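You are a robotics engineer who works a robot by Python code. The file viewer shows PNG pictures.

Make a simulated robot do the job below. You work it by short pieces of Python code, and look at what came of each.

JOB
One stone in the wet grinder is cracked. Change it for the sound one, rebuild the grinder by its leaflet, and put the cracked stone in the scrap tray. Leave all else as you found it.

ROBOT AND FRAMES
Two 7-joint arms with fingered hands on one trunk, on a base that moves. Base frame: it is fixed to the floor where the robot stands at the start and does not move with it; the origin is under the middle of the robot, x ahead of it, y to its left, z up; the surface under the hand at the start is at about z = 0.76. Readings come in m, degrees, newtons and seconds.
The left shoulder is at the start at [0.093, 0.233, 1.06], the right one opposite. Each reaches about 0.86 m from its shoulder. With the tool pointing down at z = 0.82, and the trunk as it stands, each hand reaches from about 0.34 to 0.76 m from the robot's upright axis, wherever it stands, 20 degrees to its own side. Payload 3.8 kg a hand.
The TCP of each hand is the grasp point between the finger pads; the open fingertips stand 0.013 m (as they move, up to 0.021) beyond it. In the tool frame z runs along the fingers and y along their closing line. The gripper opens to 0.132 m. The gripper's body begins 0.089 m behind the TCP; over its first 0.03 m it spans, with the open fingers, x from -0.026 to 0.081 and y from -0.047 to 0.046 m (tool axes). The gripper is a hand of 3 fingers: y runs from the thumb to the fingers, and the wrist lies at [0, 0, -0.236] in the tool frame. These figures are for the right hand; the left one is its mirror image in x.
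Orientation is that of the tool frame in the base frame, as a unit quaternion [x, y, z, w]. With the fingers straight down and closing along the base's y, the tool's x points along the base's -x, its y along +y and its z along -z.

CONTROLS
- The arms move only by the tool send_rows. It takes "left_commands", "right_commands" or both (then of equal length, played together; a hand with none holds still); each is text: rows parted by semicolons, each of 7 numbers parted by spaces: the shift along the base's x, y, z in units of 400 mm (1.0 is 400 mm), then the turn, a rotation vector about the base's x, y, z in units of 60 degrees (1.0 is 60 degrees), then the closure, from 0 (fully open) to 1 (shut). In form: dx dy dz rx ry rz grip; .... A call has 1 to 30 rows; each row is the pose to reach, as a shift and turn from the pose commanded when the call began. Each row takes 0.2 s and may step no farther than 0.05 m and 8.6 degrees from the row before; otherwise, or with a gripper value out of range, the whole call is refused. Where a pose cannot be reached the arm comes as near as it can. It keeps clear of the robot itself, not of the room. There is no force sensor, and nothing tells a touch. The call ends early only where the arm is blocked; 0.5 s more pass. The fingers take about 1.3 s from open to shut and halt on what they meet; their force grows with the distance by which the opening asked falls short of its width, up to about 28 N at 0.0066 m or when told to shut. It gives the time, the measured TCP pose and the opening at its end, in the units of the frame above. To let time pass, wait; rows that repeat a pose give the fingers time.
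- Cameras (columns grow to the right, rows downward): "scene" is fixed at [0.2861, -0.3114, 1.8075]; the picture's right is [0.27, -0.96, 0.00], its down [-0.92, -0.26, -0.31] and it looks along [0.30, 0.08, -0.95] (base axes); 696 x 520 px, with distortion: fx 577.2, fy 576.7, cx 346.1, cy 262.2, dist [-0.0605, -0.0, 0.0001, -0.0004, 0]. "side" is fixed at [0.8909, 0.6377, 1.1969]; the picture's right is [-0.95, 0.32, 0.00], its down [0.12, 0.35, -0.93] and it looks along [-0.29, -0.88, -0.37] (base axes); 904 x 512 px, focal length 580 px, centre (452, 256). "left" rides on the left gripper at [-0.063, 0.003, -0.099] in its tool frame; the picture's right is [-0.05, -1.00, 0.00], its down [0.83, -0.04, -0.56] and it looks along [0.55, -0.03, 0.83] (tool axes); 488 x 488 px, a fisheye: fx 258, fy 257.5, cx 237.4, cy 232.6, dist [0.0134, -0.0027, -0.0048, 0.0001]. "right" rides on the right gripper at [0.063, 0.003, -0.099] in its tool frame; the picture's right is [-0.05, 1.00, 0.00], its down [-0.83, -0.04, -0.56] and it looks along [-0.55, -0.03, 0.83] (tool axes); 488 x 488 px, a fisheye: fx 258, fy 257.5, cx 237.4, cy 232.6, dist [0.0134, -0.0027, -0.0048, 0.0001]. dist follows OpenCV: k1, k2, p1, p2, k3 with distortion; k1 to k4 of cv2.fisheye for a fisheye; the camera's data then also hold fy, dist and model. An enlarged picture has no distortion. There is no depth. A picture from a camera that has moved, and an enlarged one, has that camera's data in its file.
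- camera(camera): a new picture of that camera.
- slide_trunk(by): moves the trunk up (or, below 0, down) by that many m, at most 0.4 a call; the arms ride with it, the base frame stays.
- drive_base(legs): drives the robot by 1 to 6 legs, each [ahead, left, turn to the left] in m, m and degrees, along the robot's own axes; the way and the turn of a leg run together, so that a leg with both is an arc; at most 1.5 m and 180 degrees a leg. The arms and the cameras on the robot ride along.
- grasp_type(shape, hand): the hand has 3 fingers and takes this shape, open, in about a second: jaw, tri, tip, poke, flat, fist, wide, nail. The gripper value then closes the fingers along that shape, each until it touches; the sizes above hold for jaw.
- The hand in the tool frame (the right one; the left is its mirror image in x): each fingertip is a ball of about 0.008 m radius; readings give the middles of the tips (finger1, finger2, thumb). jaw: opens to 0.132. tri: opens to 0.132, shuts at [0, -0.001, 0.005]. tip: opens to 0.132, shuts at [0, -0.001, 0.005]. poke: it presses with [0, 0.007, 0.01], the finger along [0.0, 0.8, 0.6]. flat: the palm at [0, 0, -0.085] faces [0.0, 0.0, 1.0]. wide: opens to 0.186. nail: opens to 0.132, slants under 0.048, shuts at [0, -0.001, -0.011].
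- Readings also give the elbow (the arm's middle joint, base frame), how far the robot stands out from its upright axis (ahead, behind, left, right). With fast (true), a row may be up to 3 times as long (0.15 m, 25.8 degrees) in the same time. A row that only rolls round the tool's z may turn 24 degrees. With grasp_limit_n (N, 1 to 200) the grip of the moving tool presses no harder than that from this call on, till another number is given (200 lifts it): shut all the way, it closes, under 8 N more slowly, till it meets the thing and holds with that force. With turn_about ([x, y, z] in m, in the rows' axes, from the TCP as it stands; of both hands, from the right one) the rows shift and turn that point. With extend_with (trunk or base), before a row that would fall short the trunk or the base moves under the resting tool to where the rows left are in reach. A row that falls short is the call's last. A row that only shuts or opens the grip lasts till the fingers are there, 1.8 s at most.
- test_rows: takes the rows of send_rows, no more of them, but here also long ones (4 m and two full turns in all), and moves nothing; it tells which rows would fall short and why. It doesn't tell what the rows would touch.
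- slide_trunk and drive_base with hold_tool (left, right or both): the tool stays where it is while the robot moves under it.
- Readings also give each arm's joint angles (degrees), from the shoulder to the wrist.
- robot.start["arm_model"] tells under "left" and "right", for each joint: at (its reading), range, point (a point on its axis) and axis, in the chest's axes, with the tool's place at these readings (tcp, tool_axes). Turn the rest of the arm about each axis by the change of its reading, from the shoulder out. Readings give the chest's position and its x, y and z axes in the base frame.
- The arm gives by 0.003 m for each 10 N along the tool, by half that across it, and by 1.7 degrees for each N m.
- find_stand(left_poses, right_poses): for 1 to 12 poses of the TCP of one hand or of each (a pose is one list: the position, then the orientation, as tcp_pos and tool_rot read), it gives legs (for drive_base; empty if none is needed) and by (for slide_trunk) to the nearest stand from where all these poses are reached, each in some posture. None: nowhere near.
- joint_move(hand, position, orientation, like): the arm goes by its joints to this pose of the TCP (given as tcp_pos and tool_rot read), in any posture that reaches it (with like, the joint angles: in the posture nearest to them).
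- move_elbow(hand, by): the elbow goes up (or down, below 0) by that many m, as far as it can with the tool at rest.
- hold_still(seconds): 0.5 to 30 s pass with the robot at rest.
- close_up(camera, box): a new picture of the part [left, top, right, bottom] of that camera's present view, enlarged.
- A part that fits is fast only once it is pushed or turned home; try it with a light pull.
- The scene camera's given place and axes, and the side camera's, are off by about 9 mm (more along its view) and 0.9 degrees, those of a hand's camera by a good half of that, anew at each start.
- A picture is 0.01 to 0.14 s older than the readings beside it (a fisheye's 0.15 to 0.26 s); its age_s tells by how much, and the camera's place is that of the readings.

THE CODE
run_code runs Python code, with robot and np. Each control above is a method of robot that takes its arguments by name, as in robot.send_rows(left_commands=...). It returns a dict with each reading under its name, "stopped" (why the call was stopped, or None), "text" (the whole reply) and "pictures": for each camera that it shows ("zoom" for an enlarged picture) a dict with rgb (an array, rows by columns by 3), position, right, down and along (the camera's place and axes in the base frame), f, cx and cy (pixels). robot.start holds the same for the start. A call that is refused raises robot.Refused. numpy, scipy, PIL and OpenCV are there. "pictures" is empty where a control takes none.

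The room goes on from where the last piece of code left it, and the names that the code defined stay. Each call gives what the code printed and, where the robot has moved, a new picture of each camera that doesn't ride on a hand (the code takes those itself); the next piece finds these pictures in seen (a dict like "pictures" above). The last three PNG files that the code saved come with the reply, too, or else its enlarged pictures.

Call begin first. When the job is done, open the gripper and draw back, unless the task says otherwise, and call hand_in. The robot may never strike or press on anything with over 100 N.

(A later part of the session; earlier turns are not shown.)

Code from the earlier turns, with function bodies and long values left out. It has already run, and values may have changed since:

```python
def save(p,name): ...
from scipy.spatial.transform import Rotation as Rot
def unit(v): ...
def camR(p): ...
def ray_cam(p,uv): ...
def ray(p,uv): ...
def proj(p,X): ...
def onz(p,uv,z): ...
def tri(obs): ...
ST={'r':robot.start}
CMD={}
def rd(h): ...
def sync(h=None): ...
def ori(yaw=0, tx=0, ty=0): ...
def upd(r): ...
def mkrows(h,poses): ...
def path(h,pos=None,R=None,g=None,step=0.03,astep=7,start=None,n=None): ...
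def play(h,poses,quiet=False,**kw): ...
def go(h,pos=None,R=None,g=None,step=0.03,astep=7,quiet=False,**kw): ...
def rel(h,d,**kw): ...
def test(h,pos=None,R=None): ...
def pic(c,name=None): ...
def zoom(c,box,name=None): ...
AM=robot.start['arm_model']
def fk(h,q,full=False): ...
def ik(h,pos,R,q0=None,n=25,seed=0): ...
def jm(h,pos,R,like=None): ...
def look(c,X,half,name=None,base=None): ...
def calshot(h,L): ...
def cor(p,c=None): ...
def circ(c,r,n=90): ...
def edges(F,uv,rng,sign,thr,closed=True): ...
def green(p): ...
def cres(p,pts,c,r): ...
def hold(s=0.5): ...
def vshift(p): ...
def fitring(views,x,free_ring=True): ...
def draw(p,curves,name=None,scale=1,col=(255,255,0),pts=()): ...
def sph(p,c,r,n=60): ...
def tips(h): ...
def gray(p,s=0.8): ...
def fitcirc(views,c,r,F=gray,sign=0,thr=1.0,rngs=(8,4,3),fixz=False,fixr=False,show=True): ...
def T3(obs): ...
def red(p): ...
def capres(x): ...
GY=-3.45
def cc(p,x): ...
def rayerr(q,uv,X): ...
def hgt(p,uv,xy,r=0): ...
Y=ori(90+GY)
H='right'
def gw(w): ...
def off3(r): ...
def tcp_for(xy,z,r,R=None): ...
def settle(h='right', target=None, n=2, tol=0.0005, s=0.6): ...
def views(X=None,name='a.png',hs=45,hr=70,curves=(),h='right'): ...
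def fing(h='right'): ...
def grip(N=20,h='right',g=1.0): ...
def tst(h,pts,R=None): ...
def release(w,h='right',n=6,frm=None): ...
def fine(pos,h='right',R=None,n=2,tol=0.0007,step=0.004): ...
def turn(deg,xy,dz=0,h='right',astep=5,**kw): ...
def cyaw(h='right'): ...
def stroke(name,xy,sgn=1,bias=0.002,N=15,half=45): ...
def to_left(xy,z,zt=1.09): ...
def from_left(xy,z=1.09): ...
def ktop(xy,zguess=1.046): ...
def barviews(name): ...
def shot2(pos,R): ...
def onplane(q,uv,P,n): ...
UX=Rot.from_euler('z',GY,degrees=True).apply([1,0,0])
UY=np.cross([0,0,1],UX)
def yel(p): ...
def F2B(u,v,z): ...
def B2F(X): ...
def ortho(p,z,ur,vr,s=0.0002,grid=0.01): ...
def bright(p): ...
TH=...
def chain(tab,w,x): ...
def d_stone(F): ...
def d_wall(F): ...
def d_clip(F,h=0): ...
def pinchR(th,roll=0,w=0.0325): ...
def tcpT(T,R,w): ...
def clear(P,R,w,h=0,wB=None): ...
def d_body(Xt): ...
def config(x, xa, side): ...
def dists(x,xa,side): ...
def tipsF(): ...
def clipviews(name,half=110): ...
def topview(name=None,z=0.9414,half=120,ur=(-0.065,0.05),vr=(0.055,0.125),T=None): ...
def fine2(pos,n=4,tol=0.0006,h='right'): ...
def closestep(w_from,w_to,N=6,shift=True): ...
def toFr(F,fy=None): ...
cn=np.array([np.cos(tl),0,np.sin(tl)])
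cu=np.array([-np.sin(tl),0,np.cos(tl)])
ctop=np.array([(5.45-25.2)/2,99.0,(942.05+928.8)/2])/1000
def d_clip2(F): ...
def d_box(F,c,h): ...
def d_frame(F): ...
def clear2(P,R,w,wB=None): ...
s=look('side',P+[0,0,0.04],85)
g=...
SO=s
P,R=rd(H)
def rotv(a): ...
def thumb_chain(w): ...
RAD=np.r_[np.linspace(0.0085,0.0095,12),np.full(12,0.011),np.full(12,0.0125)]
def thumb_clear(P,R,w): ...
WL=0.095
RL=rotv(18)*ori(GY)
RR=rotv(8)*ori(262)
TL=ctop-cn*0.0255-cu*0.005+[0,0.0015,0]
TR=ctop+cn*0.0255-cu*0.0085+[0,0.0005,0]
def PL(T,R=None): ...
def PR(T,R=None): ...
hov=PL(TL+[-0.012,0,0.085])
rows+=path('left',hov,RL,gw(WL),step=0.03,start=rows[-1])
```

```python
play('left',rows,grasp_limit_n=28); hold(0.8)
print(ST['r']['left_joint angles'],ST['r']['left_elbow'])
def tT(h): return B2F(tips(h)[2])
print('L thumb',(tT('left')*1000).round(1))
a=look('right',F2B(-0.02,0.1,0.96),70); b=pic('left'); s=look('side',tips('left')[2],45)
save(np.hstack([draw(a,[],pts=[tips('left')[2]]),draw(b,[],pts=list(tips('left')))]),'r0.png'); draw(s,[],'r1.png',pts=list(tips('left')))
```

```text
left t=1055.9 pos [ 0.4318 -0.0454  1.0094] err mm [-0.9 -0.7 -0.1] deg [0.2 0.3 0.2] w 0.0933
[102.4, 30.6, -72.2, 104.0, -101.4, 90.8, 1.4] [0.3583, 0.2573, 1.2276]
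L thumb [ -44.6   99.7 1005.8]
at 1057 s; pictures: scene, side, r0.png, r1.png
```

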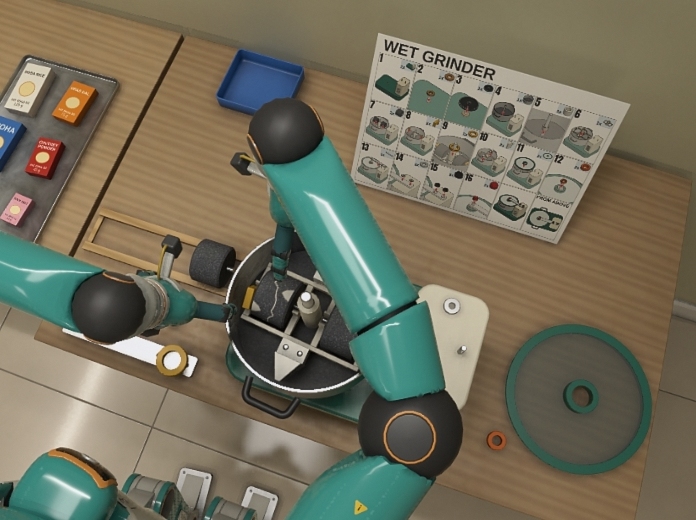

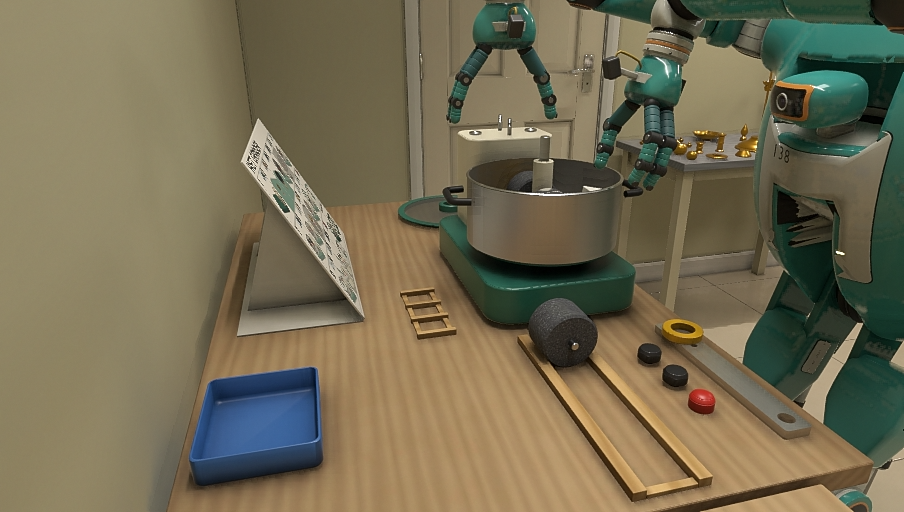

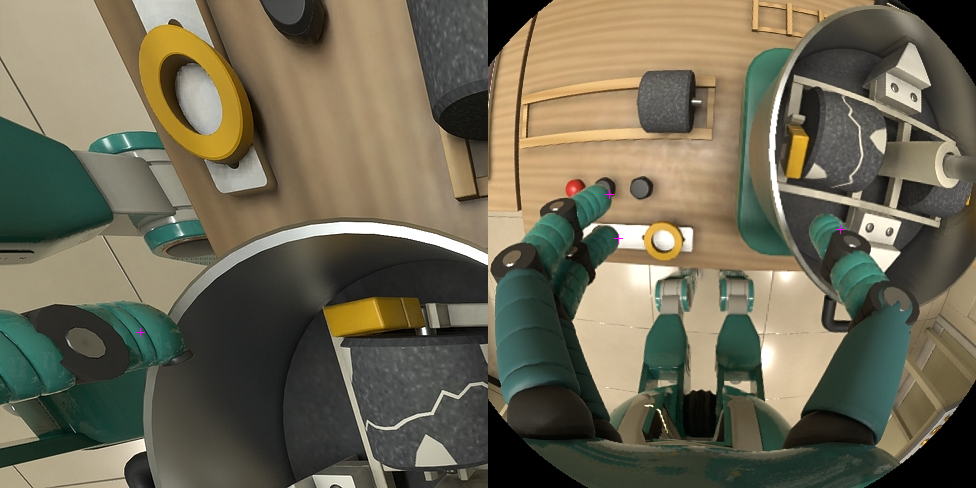

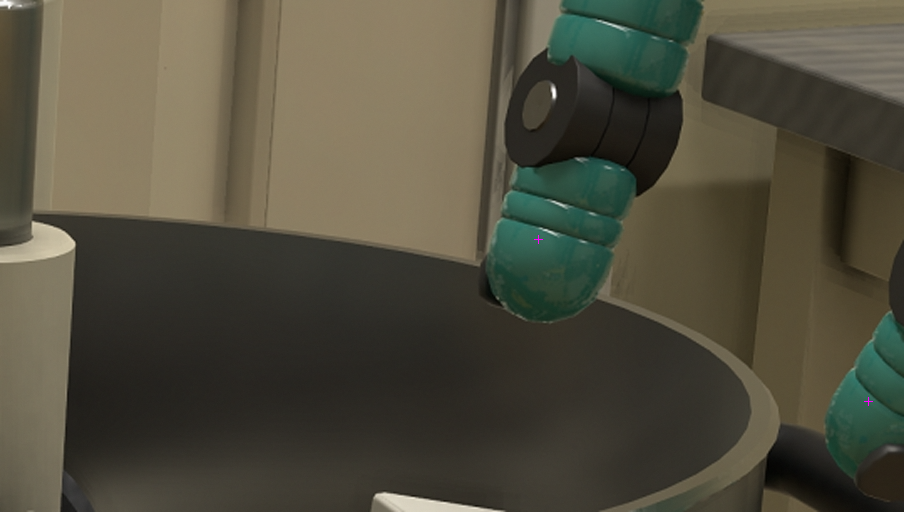

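```python
def ball(p,X,r):
    d=unit(X-cor(p)['position']); a=unit(np.cross(d,[0.3,0.5,0.8])); b=np.cross(d,a); t=np.linspace(0,2*np.pi,90)
    return X+r*(np.outer(np.cos(t),a)+np.outer(np.sin(t),b))
T=tips(H); base=pic(H)
ims=[]
for X_,r in ((T[2],0.0085),(T[0],0.008)):
    a=look(H,X_,45,base=base); ims.append(draw(a,[ball(a,x,r_) for x,r_ in zip(T,(0.008,0.008,0.0085))]))
a=look(H,tips('left')[2],42,base=base); ims.append(draw(a,[ball(a,tips('left')[2],0.0085)]))
save(np.hstack(ims),'r0.png')
ims=[]
for X_ in (T[2],tips('left')[2]):
    s=look('side',X_,40); ims.append(draw(s,[ball(s,X_,0.0085)])[:,200:700])
s=look('scene',tips('left')[2],40); ims.append(draw(s,[ball(s,tips('left')[2],0.0085)])[:512,100:600])
save(np.hstack(ims),'r1.png')
```

```text
at 1057 s; pictures: r0.png, r1.png
```

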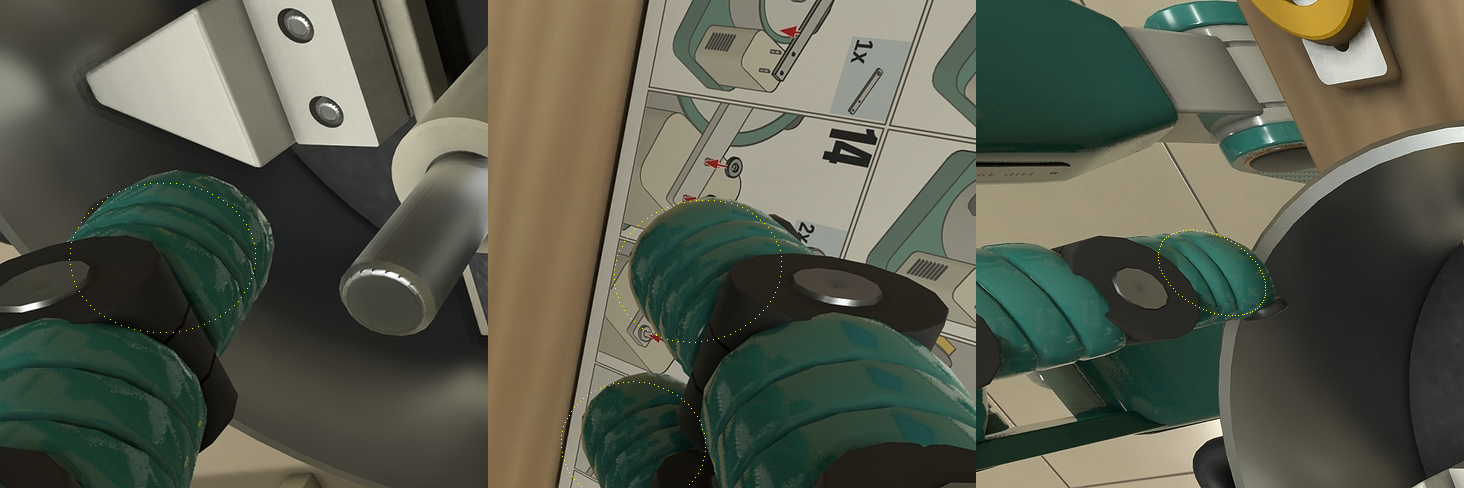

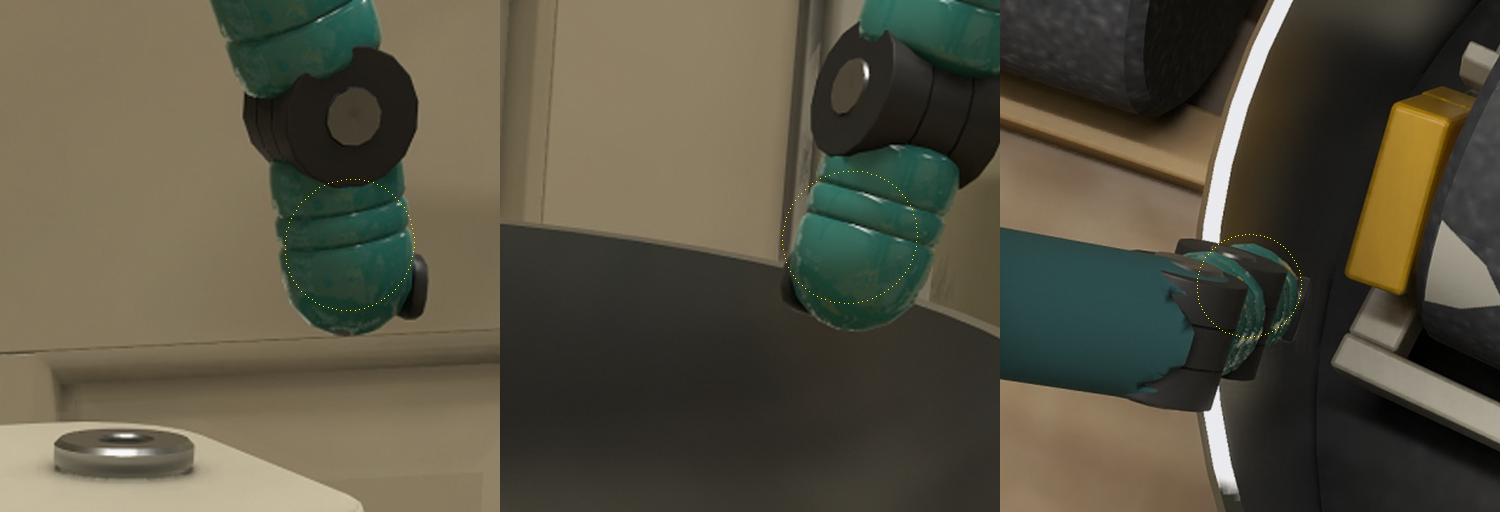

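```python
OFF={'left':np.array([0,-0.0555,0.0042]),'right':np.array([0,-0.075,0.0043])}
DZ=np.array([0,0,0.0015])
def tipF(h):
    P,R=rd(h); return B2F(P+R.apply(OFF[h]))-DZ
def Ptip(h,T,R): return F2B(*(np.array(T)+DZ))-R.apply(OFF[h])
def tipto(h,T,R=None,step=0.004,n=2):
    R=R or CMD[h][1]
    go(h,Ptip(h,T,R),R,step=step,quiet=True); hold(0.6)
    for _ in range(n):
        e=tipF(h)-T
        if np.abs(e).max()<0.0006: break
        go(h,CMD[h][0]-0.8*(UX*e[0]+UY*e[1]+[0,0,e[2]]),quiet=True,step=0.001); hold(0.6)
    print(h,'tip',(tipF(h)*1000).round(1),'err',((tipF(h)-T)*1000).round(1),'thumb',ST['r'][h+'_fingertips'][2])
TL=ctop-cn*0.0255-cu*0.005+[0,0.0018,0]
tipto('left',np.array([-0.0375,0.1008,0.97]),RL,step=0.012)
tipto('left',np.array([-0.0375,0.1008,0.94]),RL,step=0.006)
Xc=F2B(-0.015,0.099,0.93)
def two(name='r0.png',X=None,hl=70,hr=45):
    X=Xc if X is None else X
    a=look('right',X,hr); b=look('left',X,hl); c=look('scene',X,40)
    save(np.hstack([a['rgb'],b['rgb'],c['rgb'][16:504,100:600]]),name); return a,b,c
two();
```

```text
left tip [-36.7 100.9 970.4] err [0.8 0.1 0.4] thumb [0.0003, -0.0565, 0.0034]
left tip [-37.  100.  937.5] err [ 0.5 -0.8 -2.5] thumb [0.0003, -0.0565, 0.0034]
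at 1066 s; pictures: scene, side, r0.png
```

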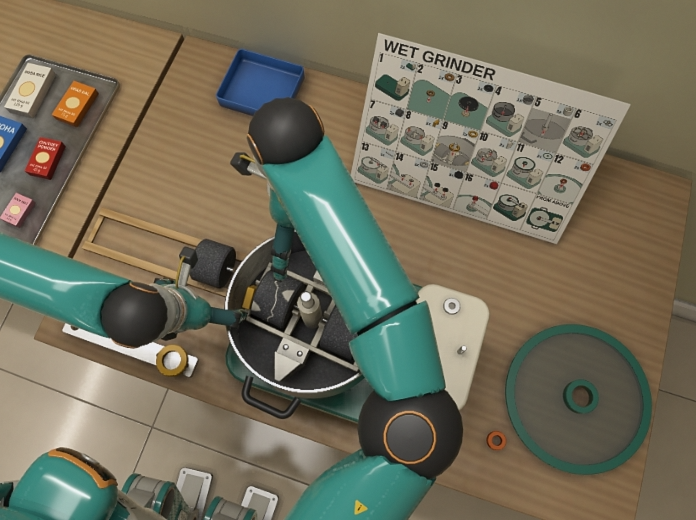

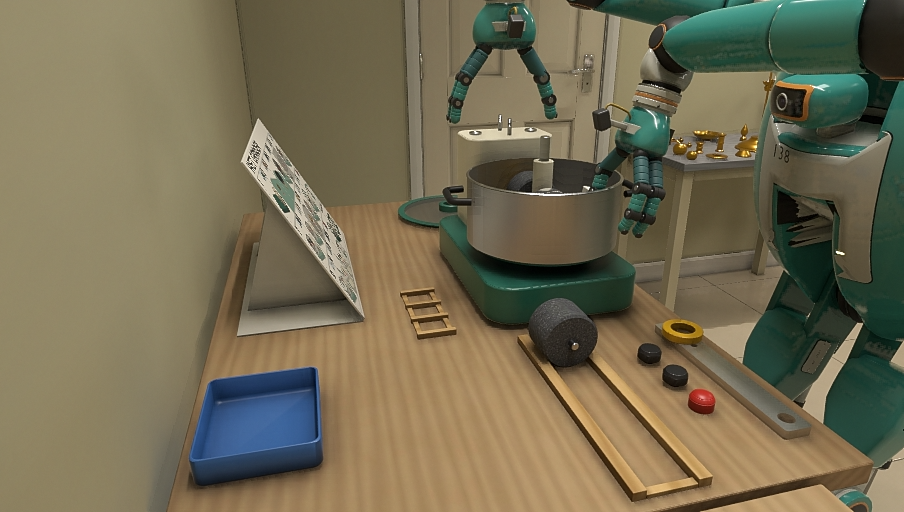

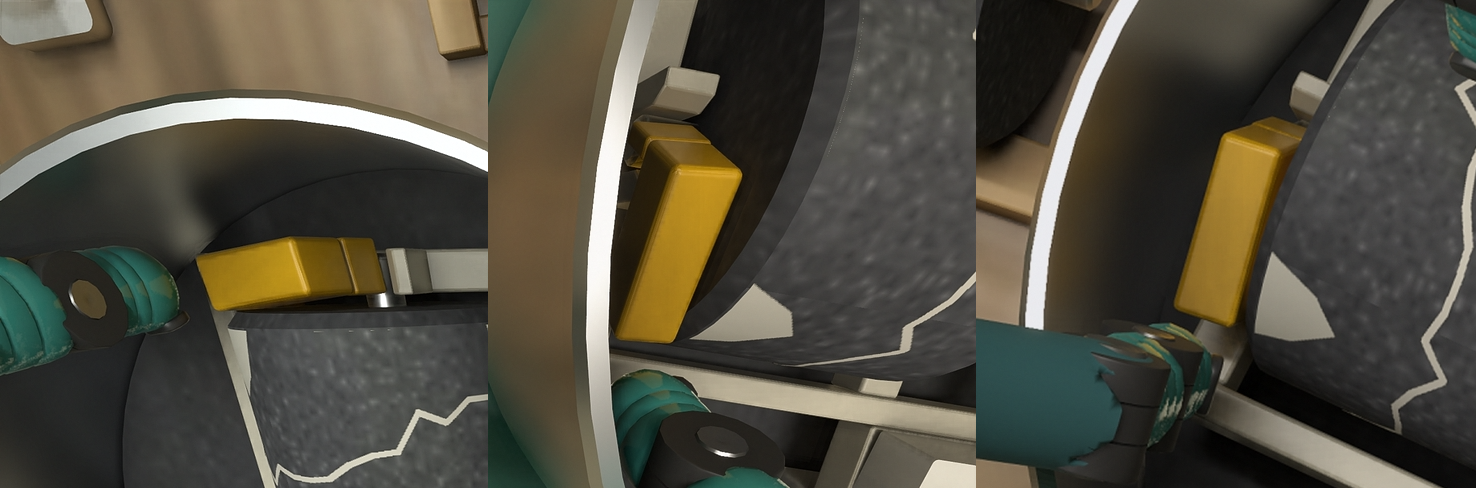

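```python
tipto('left',np.array([-0.036,0.1008,0.9205]),RL,step=0.003,n=0)
two('r0.png')
go(H,Ptip(H,np.array([0.030,0.100,1.02]),RR),RR,step=0.02)
tipto(H,np.array([0.0225,0.100,0.975]),RR,step=0.012,n=1)
b=look('left',F2B(0.0,0.099,0.945),90); c=look('scene',F2B(0,0.099,0.945),45)
save(np.hstack([b['rgb'],c['rgb'][16:504,100:600]]),'r1.png')
print(tipF('left')*1000)
```

```text
left tip [-37.5 100.6 919.6] err [-1.5 -0.2 -0.9] thumb [0.0003, -0.0565, 0.0034]
right t=1069.4 pos [ 0.5807 -0.1144  1.0374] err mm [4.2 1.5 1.2] deg [ 0.3 -0.4 -0.1] w 0.1307
right tip [ 22.5  98.2 974.3] err [ 0.  -1.8 -0.7] thumb [0.0, -0.0749, 0.0039]
[-37.3626 100.5607 919.7496]
at 1073 s; pictures: scene, side, r0.png, r1.png
```

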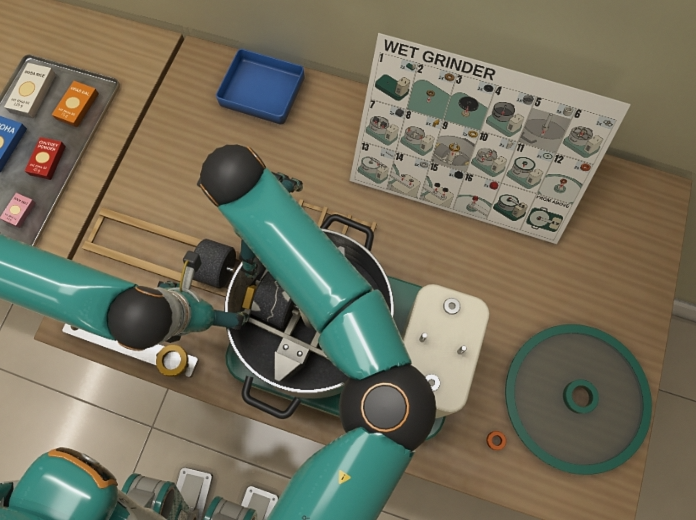

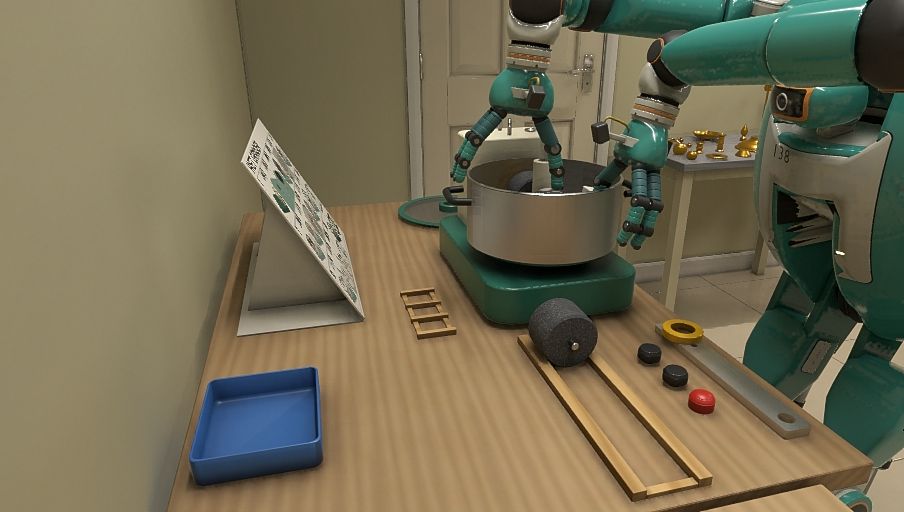

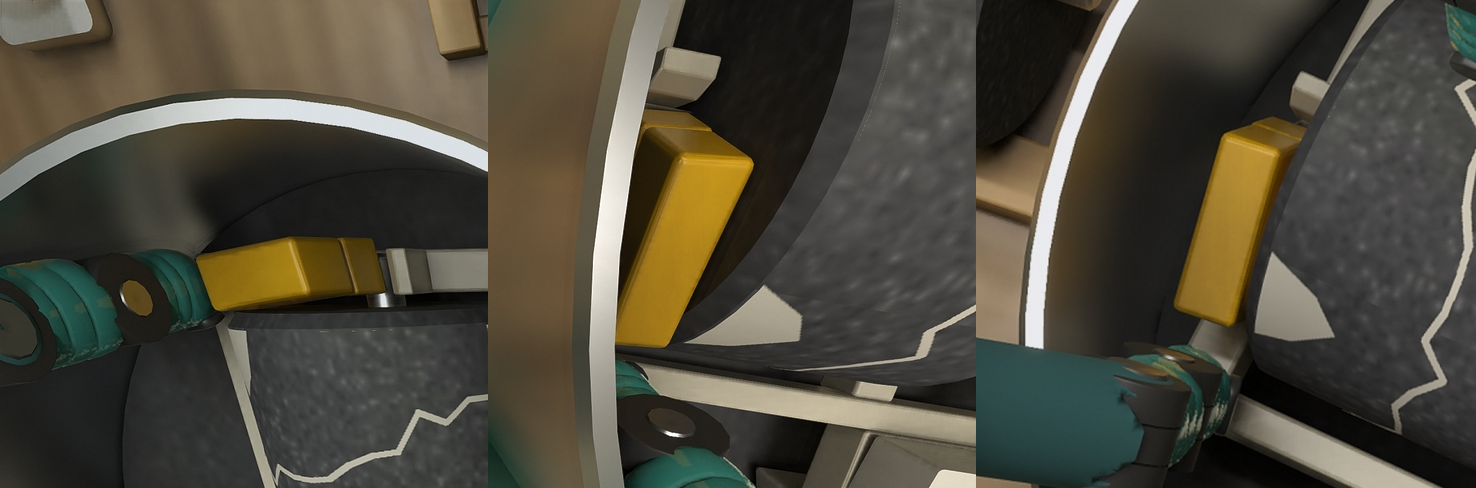

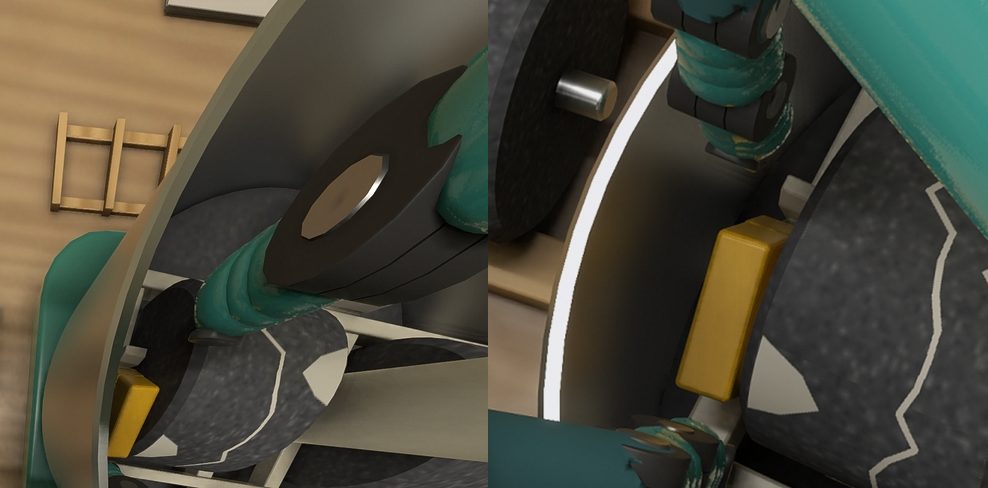

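```python
tipto(H,np.array([0.0225,0.100,0.955]),RR,step=0.004,n=1)
tipto(H,np.array([0.0215,0.100,0.9400]),RR,step=0.002,n=2)
tipto('left',np.array([-0.0328,0.1008,0.9205]),RL,step=0.001,n=1)
def three(name='r0.png',X=None):
    X=F2B(-0.008,0.099,0.935) if X is None else X
    a=look('right',X,70); b=look('left',X,75); c=look('scene',X,40)
    save(np.hstack([a['rgb'],b['rgb'],c['rgb'][16:504,100:600]]),name); return a,b,c
three(); print(tipF('left')*1000,tipF(H)*1000)
```

```text
right tip [ 22.4  99.5 954.6] err [-0.1 -0.5 -0.4] thumb [0.0, -0.0749, 0.0039]
right tip [ 21.5 100.2 939.6] err [-0.   0.2 -0.4] thumb [0.0, -0.0749, 0.0039]
left tip [-32.4  99.7 920.1] err [ 0.4 -1.1 -0.4] thumb [-0.0003, -0.0558, 0.0039]
[-32.4049  99.6725 920.0956] [ 21.2794 100.2452 939.7082]
at 1081 s; pictures: scene, side, r0.png
```

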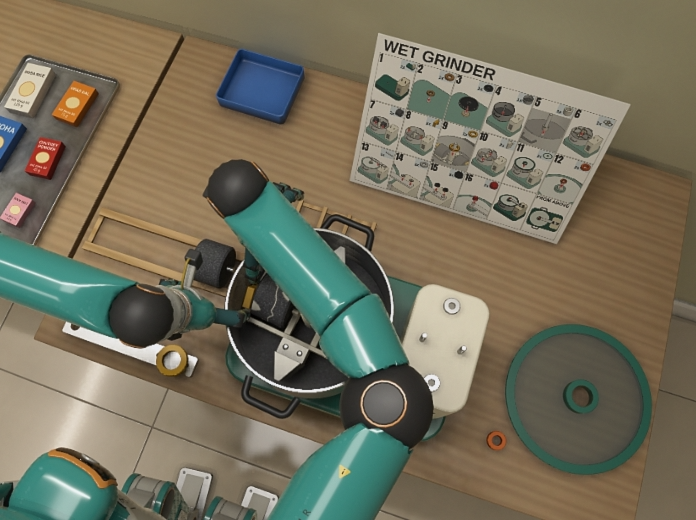

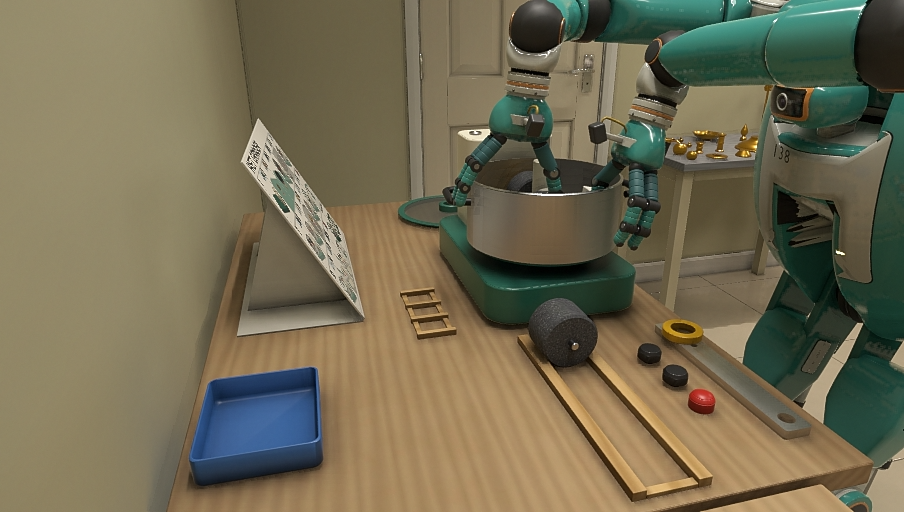

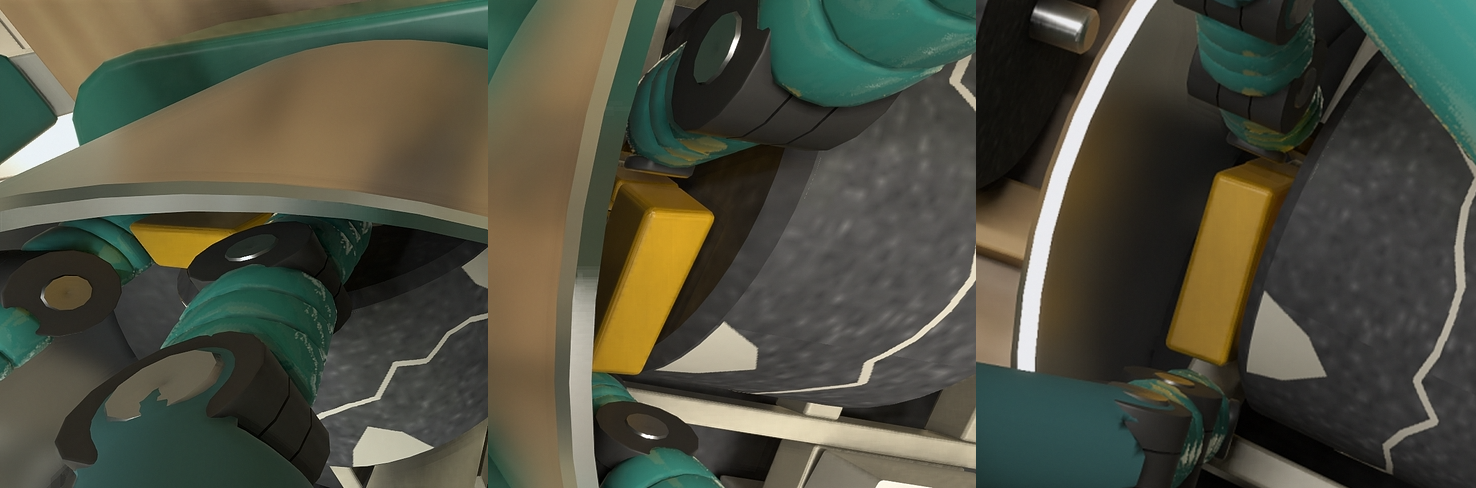

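```python
def play2(L,Rr,**kw):
    assert len(L)==len(Rr)<=30
    r=upd(robot.send_rows(left_commands=mkrows('left',L),right_commands=mkrows('right',Rr),**kw))
    if r['stopped']:
        print(r['text'][:600]); sync(); raise RuntimeError('stopped')
    CMD['left']=[L[-1][0].copy(),L[-1][1],L[-1][2]]; CMD['right']=[Rr[-1][0].copy(),Rr[-1][1],Rr[-1][2]]
    return r
def F2D(d): d=np.array(d,float); return UX*d[0]+UY*d[1]+np.array([0,0,d[2]])
def both(dL,dR,n=None,step=0.002,wait=0.5,pr=True):
    dL=F2D(dL); dR=F2D(dR); n=n or max(1,int(np.ceil(max(np.linalg.norm(dL),np.linalg.norm(dR))/step)))
    play2([(CMD['left'][0]+dL*k/n,CMD['left'][1],CMD['left'][2]) for k in range(1,n+1)],[(CMD[H][0]+dR*k/n,CMD[H][1],CMD[H][2]) for k in range(1,n+1)])
    if wait: hold(wait)
    if pr: state2()
def state2():
    l,r_=tipF('left'),tipF(H); d=r_-l
    print('L',(l*1000).round(1),'R',(r_*1000).round(1),'dist %.1f tilt %.1f dv %.1f'%(np.linalg.norm(d)*1000,np.degrees(np.arctan2(d[2],d[0])),d[1]*1000),'| Rthumb',(np.array(ST['r']['right_fingertips'][2])*1000).round(1),'w %.1f'%(ST['r']['right_gripper_width']*1000),'Lthumb',(np.array(ST['r']['left_fingertips'][2])*1000).round(1),
      '| errL',(B2F(rd('left')[0])-B2F(CMD['left'][0])).round(4)*1000,'errR',(B2F(rd(H)[0])-B2F(CMD[H][0])).round(4)*1000)
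state2()
pl=np.array([0.94,0,0.34])
both(pl*0.001+[0,0.0005,0],-cn*0.004,step=0.001)
both(pl*0.0005,-pl*0.002,step=0.001)
both(pl*0.0005,-pl*0.002,step=0.001)
three();
```

```text
L [-32.4  99.7 920.1] R [ 21.3 100.2 939.7] dist 57.2 tilt 20.1 dv 0.6 | Rthumb [  0.  -74.9   3.9] w 130.7 Lthumb [ -0.3 -55.8   3.9] | errL [-0. -1. -0.] errR [-0.2  1.3 -0.3]
L [-32.1  99.8 921.7] R [ 19.4 100.8 939.7] dist 54.6 tilt 19.2 dv 1.1 | Rthumb [  0.  -74.9   3.9] w 130.7 Lthumb [  0.1 -57.    4.6] | errL [-0.7 -1.4  1.1] errR [1.6 1.9 1.4]
L [-33.5 102.3 920.7] R [ 18.2 101.4 938.1] dist 54.5 tilt 18.6 dv -1.0 | Rthumb [ -0.2 -73.6   4.8] w 131.6 Lthumb [  0.1 -57.    4.6] | errL [-2.4  1.2  0.1] errR [2.2 2.4 0.5]
L [-33.2 102.5 920.4] R [ 17.   99.2 937.8] dist 53.2 tilt 19.2 dv -3.3 | Rthumb [  0.3 -74.2   3.9] w 131.3 Lthumb [  0.  -56.1   4.1] | errL [-2.7  1.4 -0.4] errR [2.9 0.1 0.6]
at 1085 s; pictures: scene, side, r0.png
```

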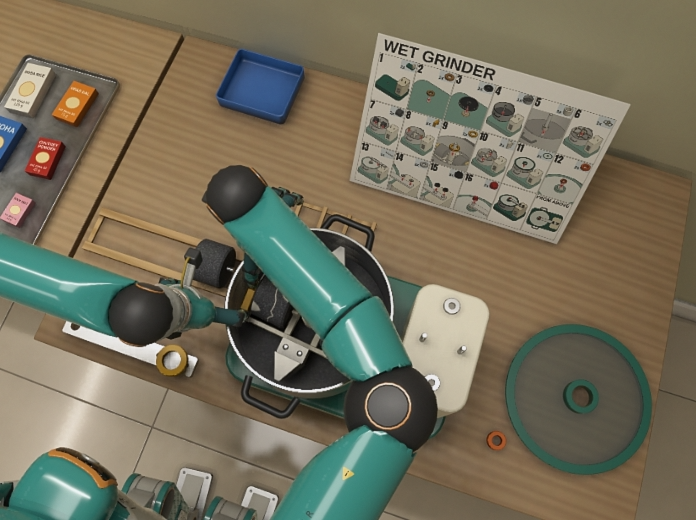

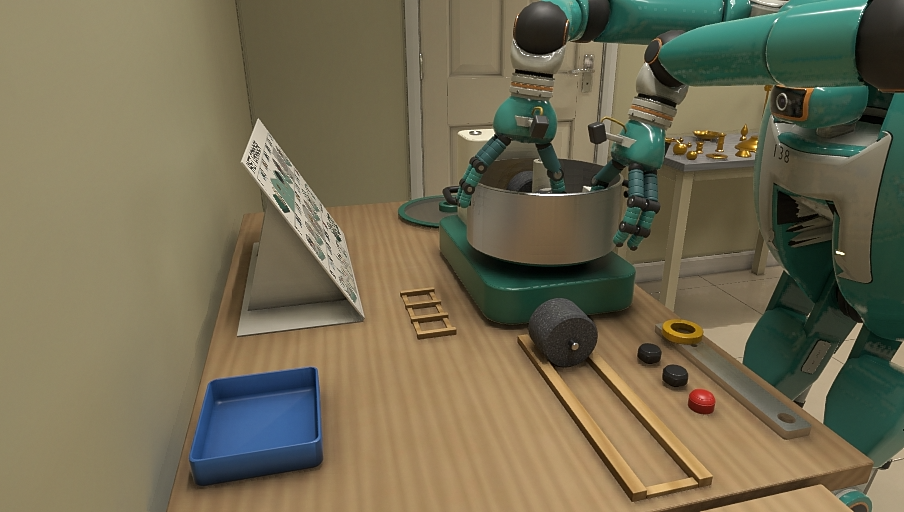

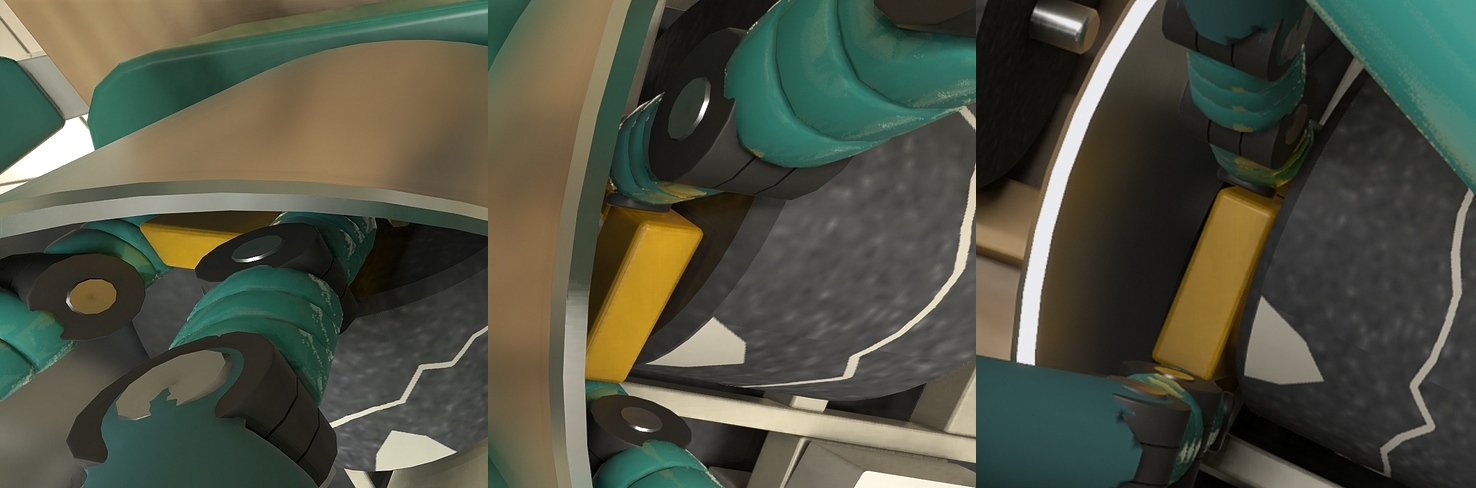

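```python
d=np.array([-0.0006,0.0002,0.003])
both(d,d,step=0.001)
both(d,d,step=0.001)
three('r0.png')
both(d*2,d*2,step=0.001)
three('r1.png');
```

```text
L [-33.5  99.8 922.8] R [ 14.9  99.6 939.9] dist 51.3 tilt 19.5 dv -0.2 | Rthumb [ -0.5 -74.8   3.8] w 131.2 Lthumb [ -0.4 -56.8   3.7] | errL [-2.1 -1.5 -1.1] errR [ 1.4  0.6 -0.2]
L [-33.8 101.5 926.3] R [ 14.8  99.6 942.1] dist 51.1 tilt 18.1 dv -1.9 | Rthumb [ -0.2 -74.7   3. ] w 130.1 Lthumb [  0.1 -57.1   3.9] | errL [-1.8 -0.  -0.6] errR [ 1.9  0.2 -1. ]
L [-33.8 101.7 932.2] R [ 12.7 100.7 948.8] dist 49.5 tilt 19.7 dv -1.0 | Rthumb [  0.4 -74.7   2.4] w 129.3 Lthumb [  0.1 -57.1   3.9] | errL [-0.7 -0.2 -0.6] errR [ 1.   0.9 -0.3]
at 1091 s; pictures: scene, side, r0.png, r1.png
```

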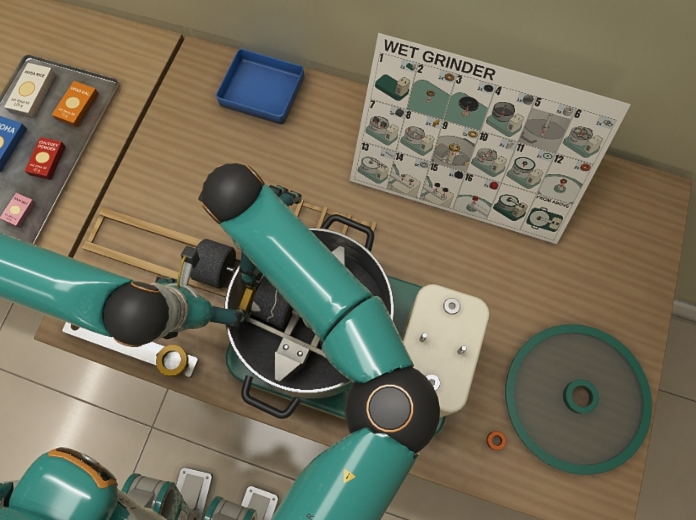

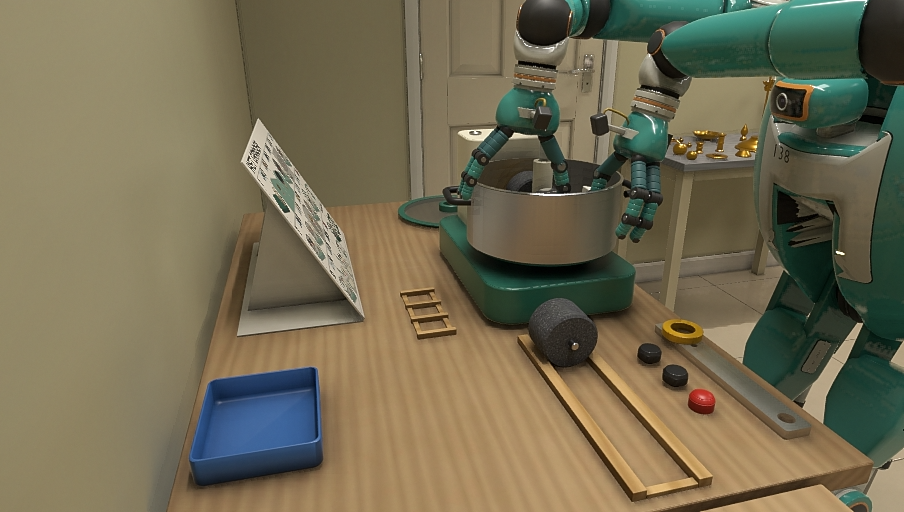

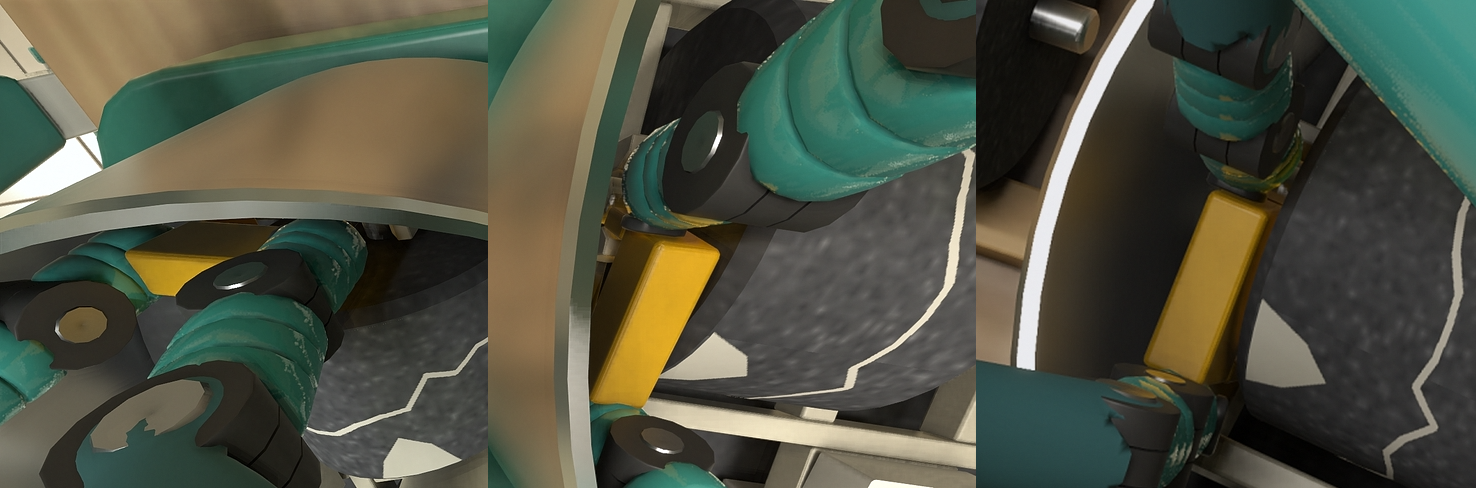

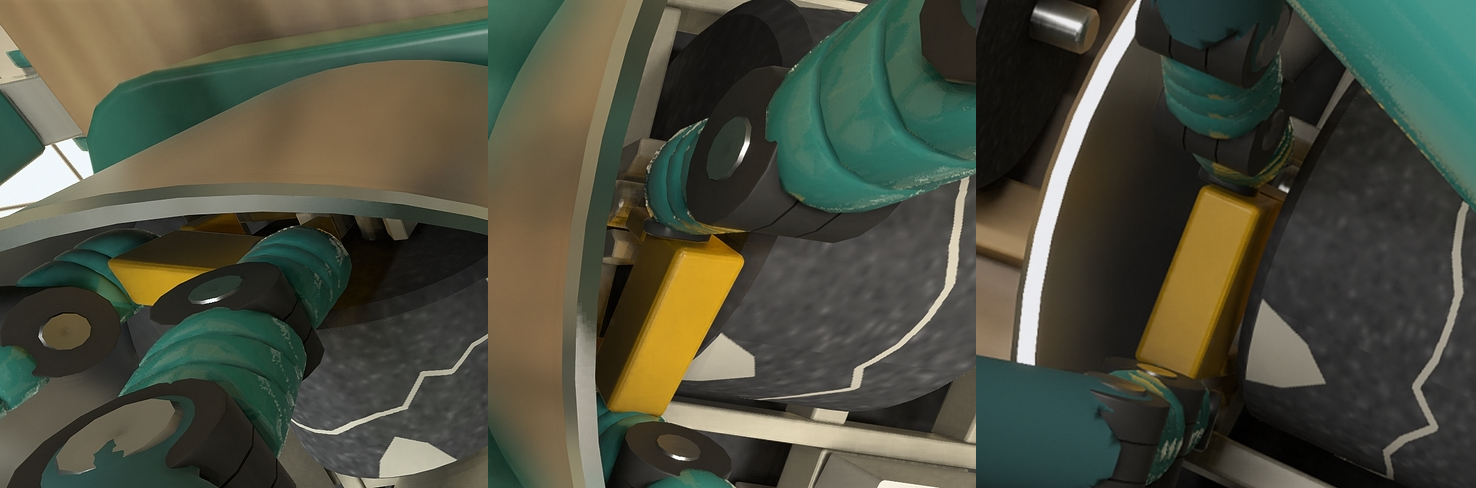

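```python
both(pl*0.0015,-pl*0.0015,step=0.0005)
both([0,0,0.006],[0,0,0.006],step=0.001)
three('r0.png',F2B(-0.01,0.1,0.95));
```

```text
L [-34.1 100.4 934.4] R [ 12.4 100.6 948.2] dist 48.5 tilt 16.5 dv 0.2 | Rthumb [ -0.1 -73.7   5. ] w 131.6 Lthumb [  0.1 -57.1   3.9] | errL [-2.2 -1.5  1.2] errR [ 2.1  0.9 -0.3]
L [-36.6 101.1 937.9] R [ 12.2 100.6 955.3] dist 51.8 tilt 19.6 dv -0.6 | Rthumb [ -0.5 -74.6   4.1] w 131.3 Lthumb [  0.1 -57.1   3.9] | errL [-4.7 -0.8 -1.3] errR [1.8 0.9 1.1]
at 1095 s; pictures: scene, side, r0.png
```

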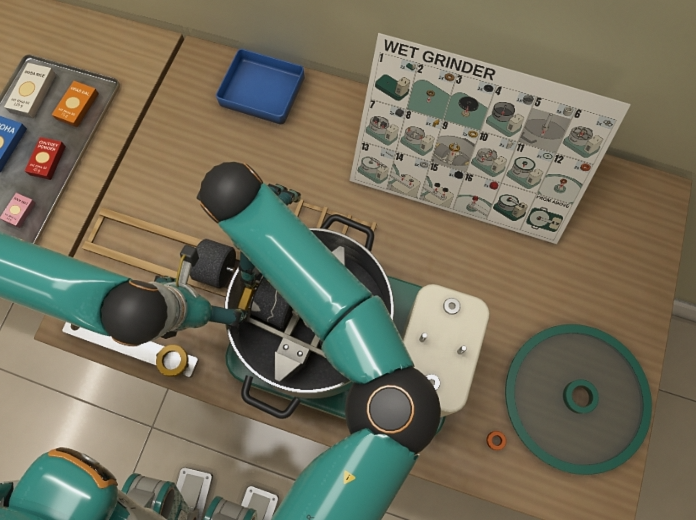

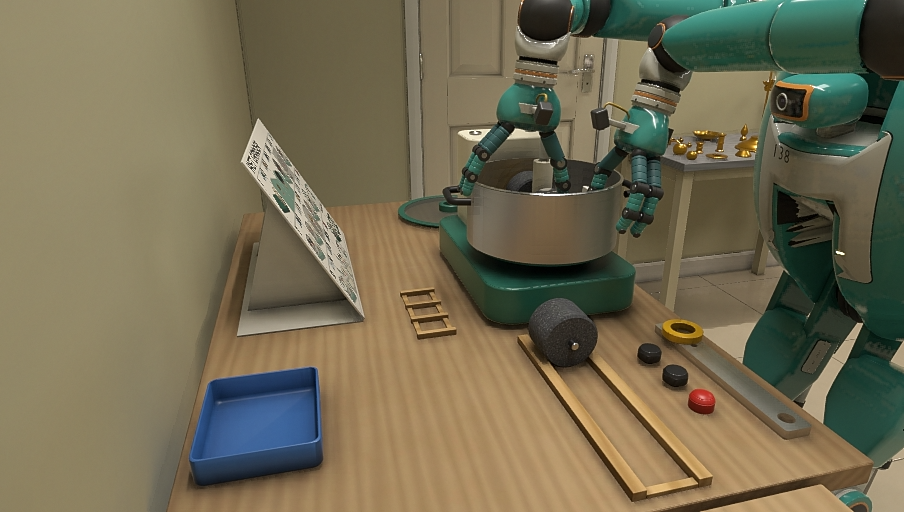

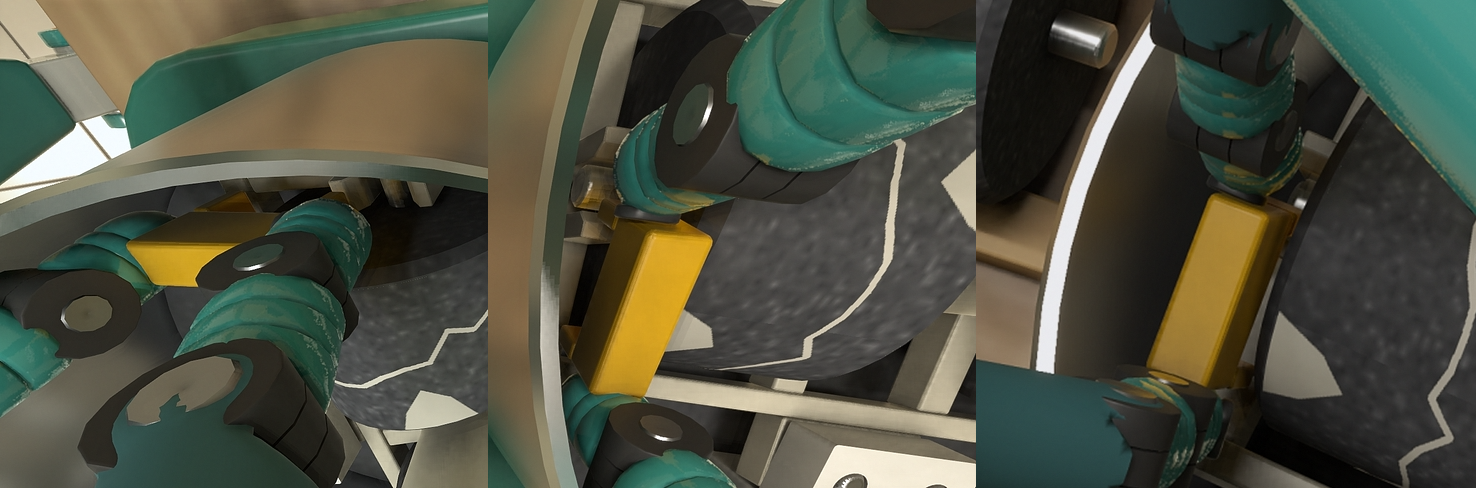

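```python
def ctip(h): return B2F(CMD[h][0]+CMD[h][1].apply(OFF[h]))-DZ
def pair():
    l,r_=ctip('left'),ctip(H); d=r_-l
    return (l+r_)/2,np.linalg.norm(d),np.degrees(np.arcsin(d[2]/np.linalg.norm(d))),np.degrees(np.arctan2(d[1],d[0]))
def pairto(m=None,L=None,tilt=None,yaw=None,step=0.002,n=None):
    m0,L0,t0,y0=pair(); m=m0 if m is None else np.array(m,float); L=L or L0; tilt=t0 if tilt is None else tilt; yaw=y0 if yaw is None else yaw
    n=n or int(np.clip(np.ceil(max(np.linalg.norm(m-m0)/step,abs(tilt-t0)/1.5,abs(yaw-y0)/1.5,abs(L-L0)/0.001)),1,30))
    A=[];B=[]
    for k in range(1,n+1):
        s=k/n; t=np.radians(t0+(tilt-t0)*s); y=np.radians(y0+(yaw-y0)*s); d=np.array([np.cos(t)*np.cos(y),np.cos(t)*np.sin(y),np.sin(t)])*(L0+(L-L0)*s)/2; mm=m0+(m-m0)*s
        A.append((Ptip('left',mm-d,CMD['left'][1]),CMD['left'][1],CMD['left'][2])); B.append((Ptip(H,mm+d,CMD[H][1]),CMD[H][1],CMD[H][2]))
    play2(A,B); hold(0.5); state2()
print(pair())
pairto([-0.008,0.102,0.962],tilt=12)
three('r0.png',F2B(-0.008,0.1,0.96))
pairto([0.0,0.102,0.988],tilt=6)
a,b,c=three('r1.png',F2B(0,0.1,0.985))
s=look('side',F2B(0,0.1,0.985),45,'r2.png')
```

```text
(array([-0.0106,  0.1007,  0.9472]), np.float64(0.044397227495240034), np.float64(20.252755328774583), np.float64(-3.27884325972129))
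L [-32.6 101.9 956.6] R [ 16.6 102.4 966.3] dist 50.1 tilt 11.2 dv 0.5 | Rthumb [  0.2 -74.8   3.7] w 131.4 Lthumb [  0.1 -57.1   3.9] | errL [-2.3 -1.4 -0.5] errR [2.8 1.2 0. ]
L [-24.7 100.9 984.3] R [ 24.2 101.6 989.1] dist 49.2 tilt 5.6 dv 0.8 | Rthumb [  0.2 -74.8   3.7] w 131.4 Lthumb [  0.1 -57.3   2.6] | errL [-2.  -2.4 -1. ] errR [ 2.1  0.5 -0.8]
at 1101 s; pictures: scene, side, r0.png, r1.png, r2.png
```

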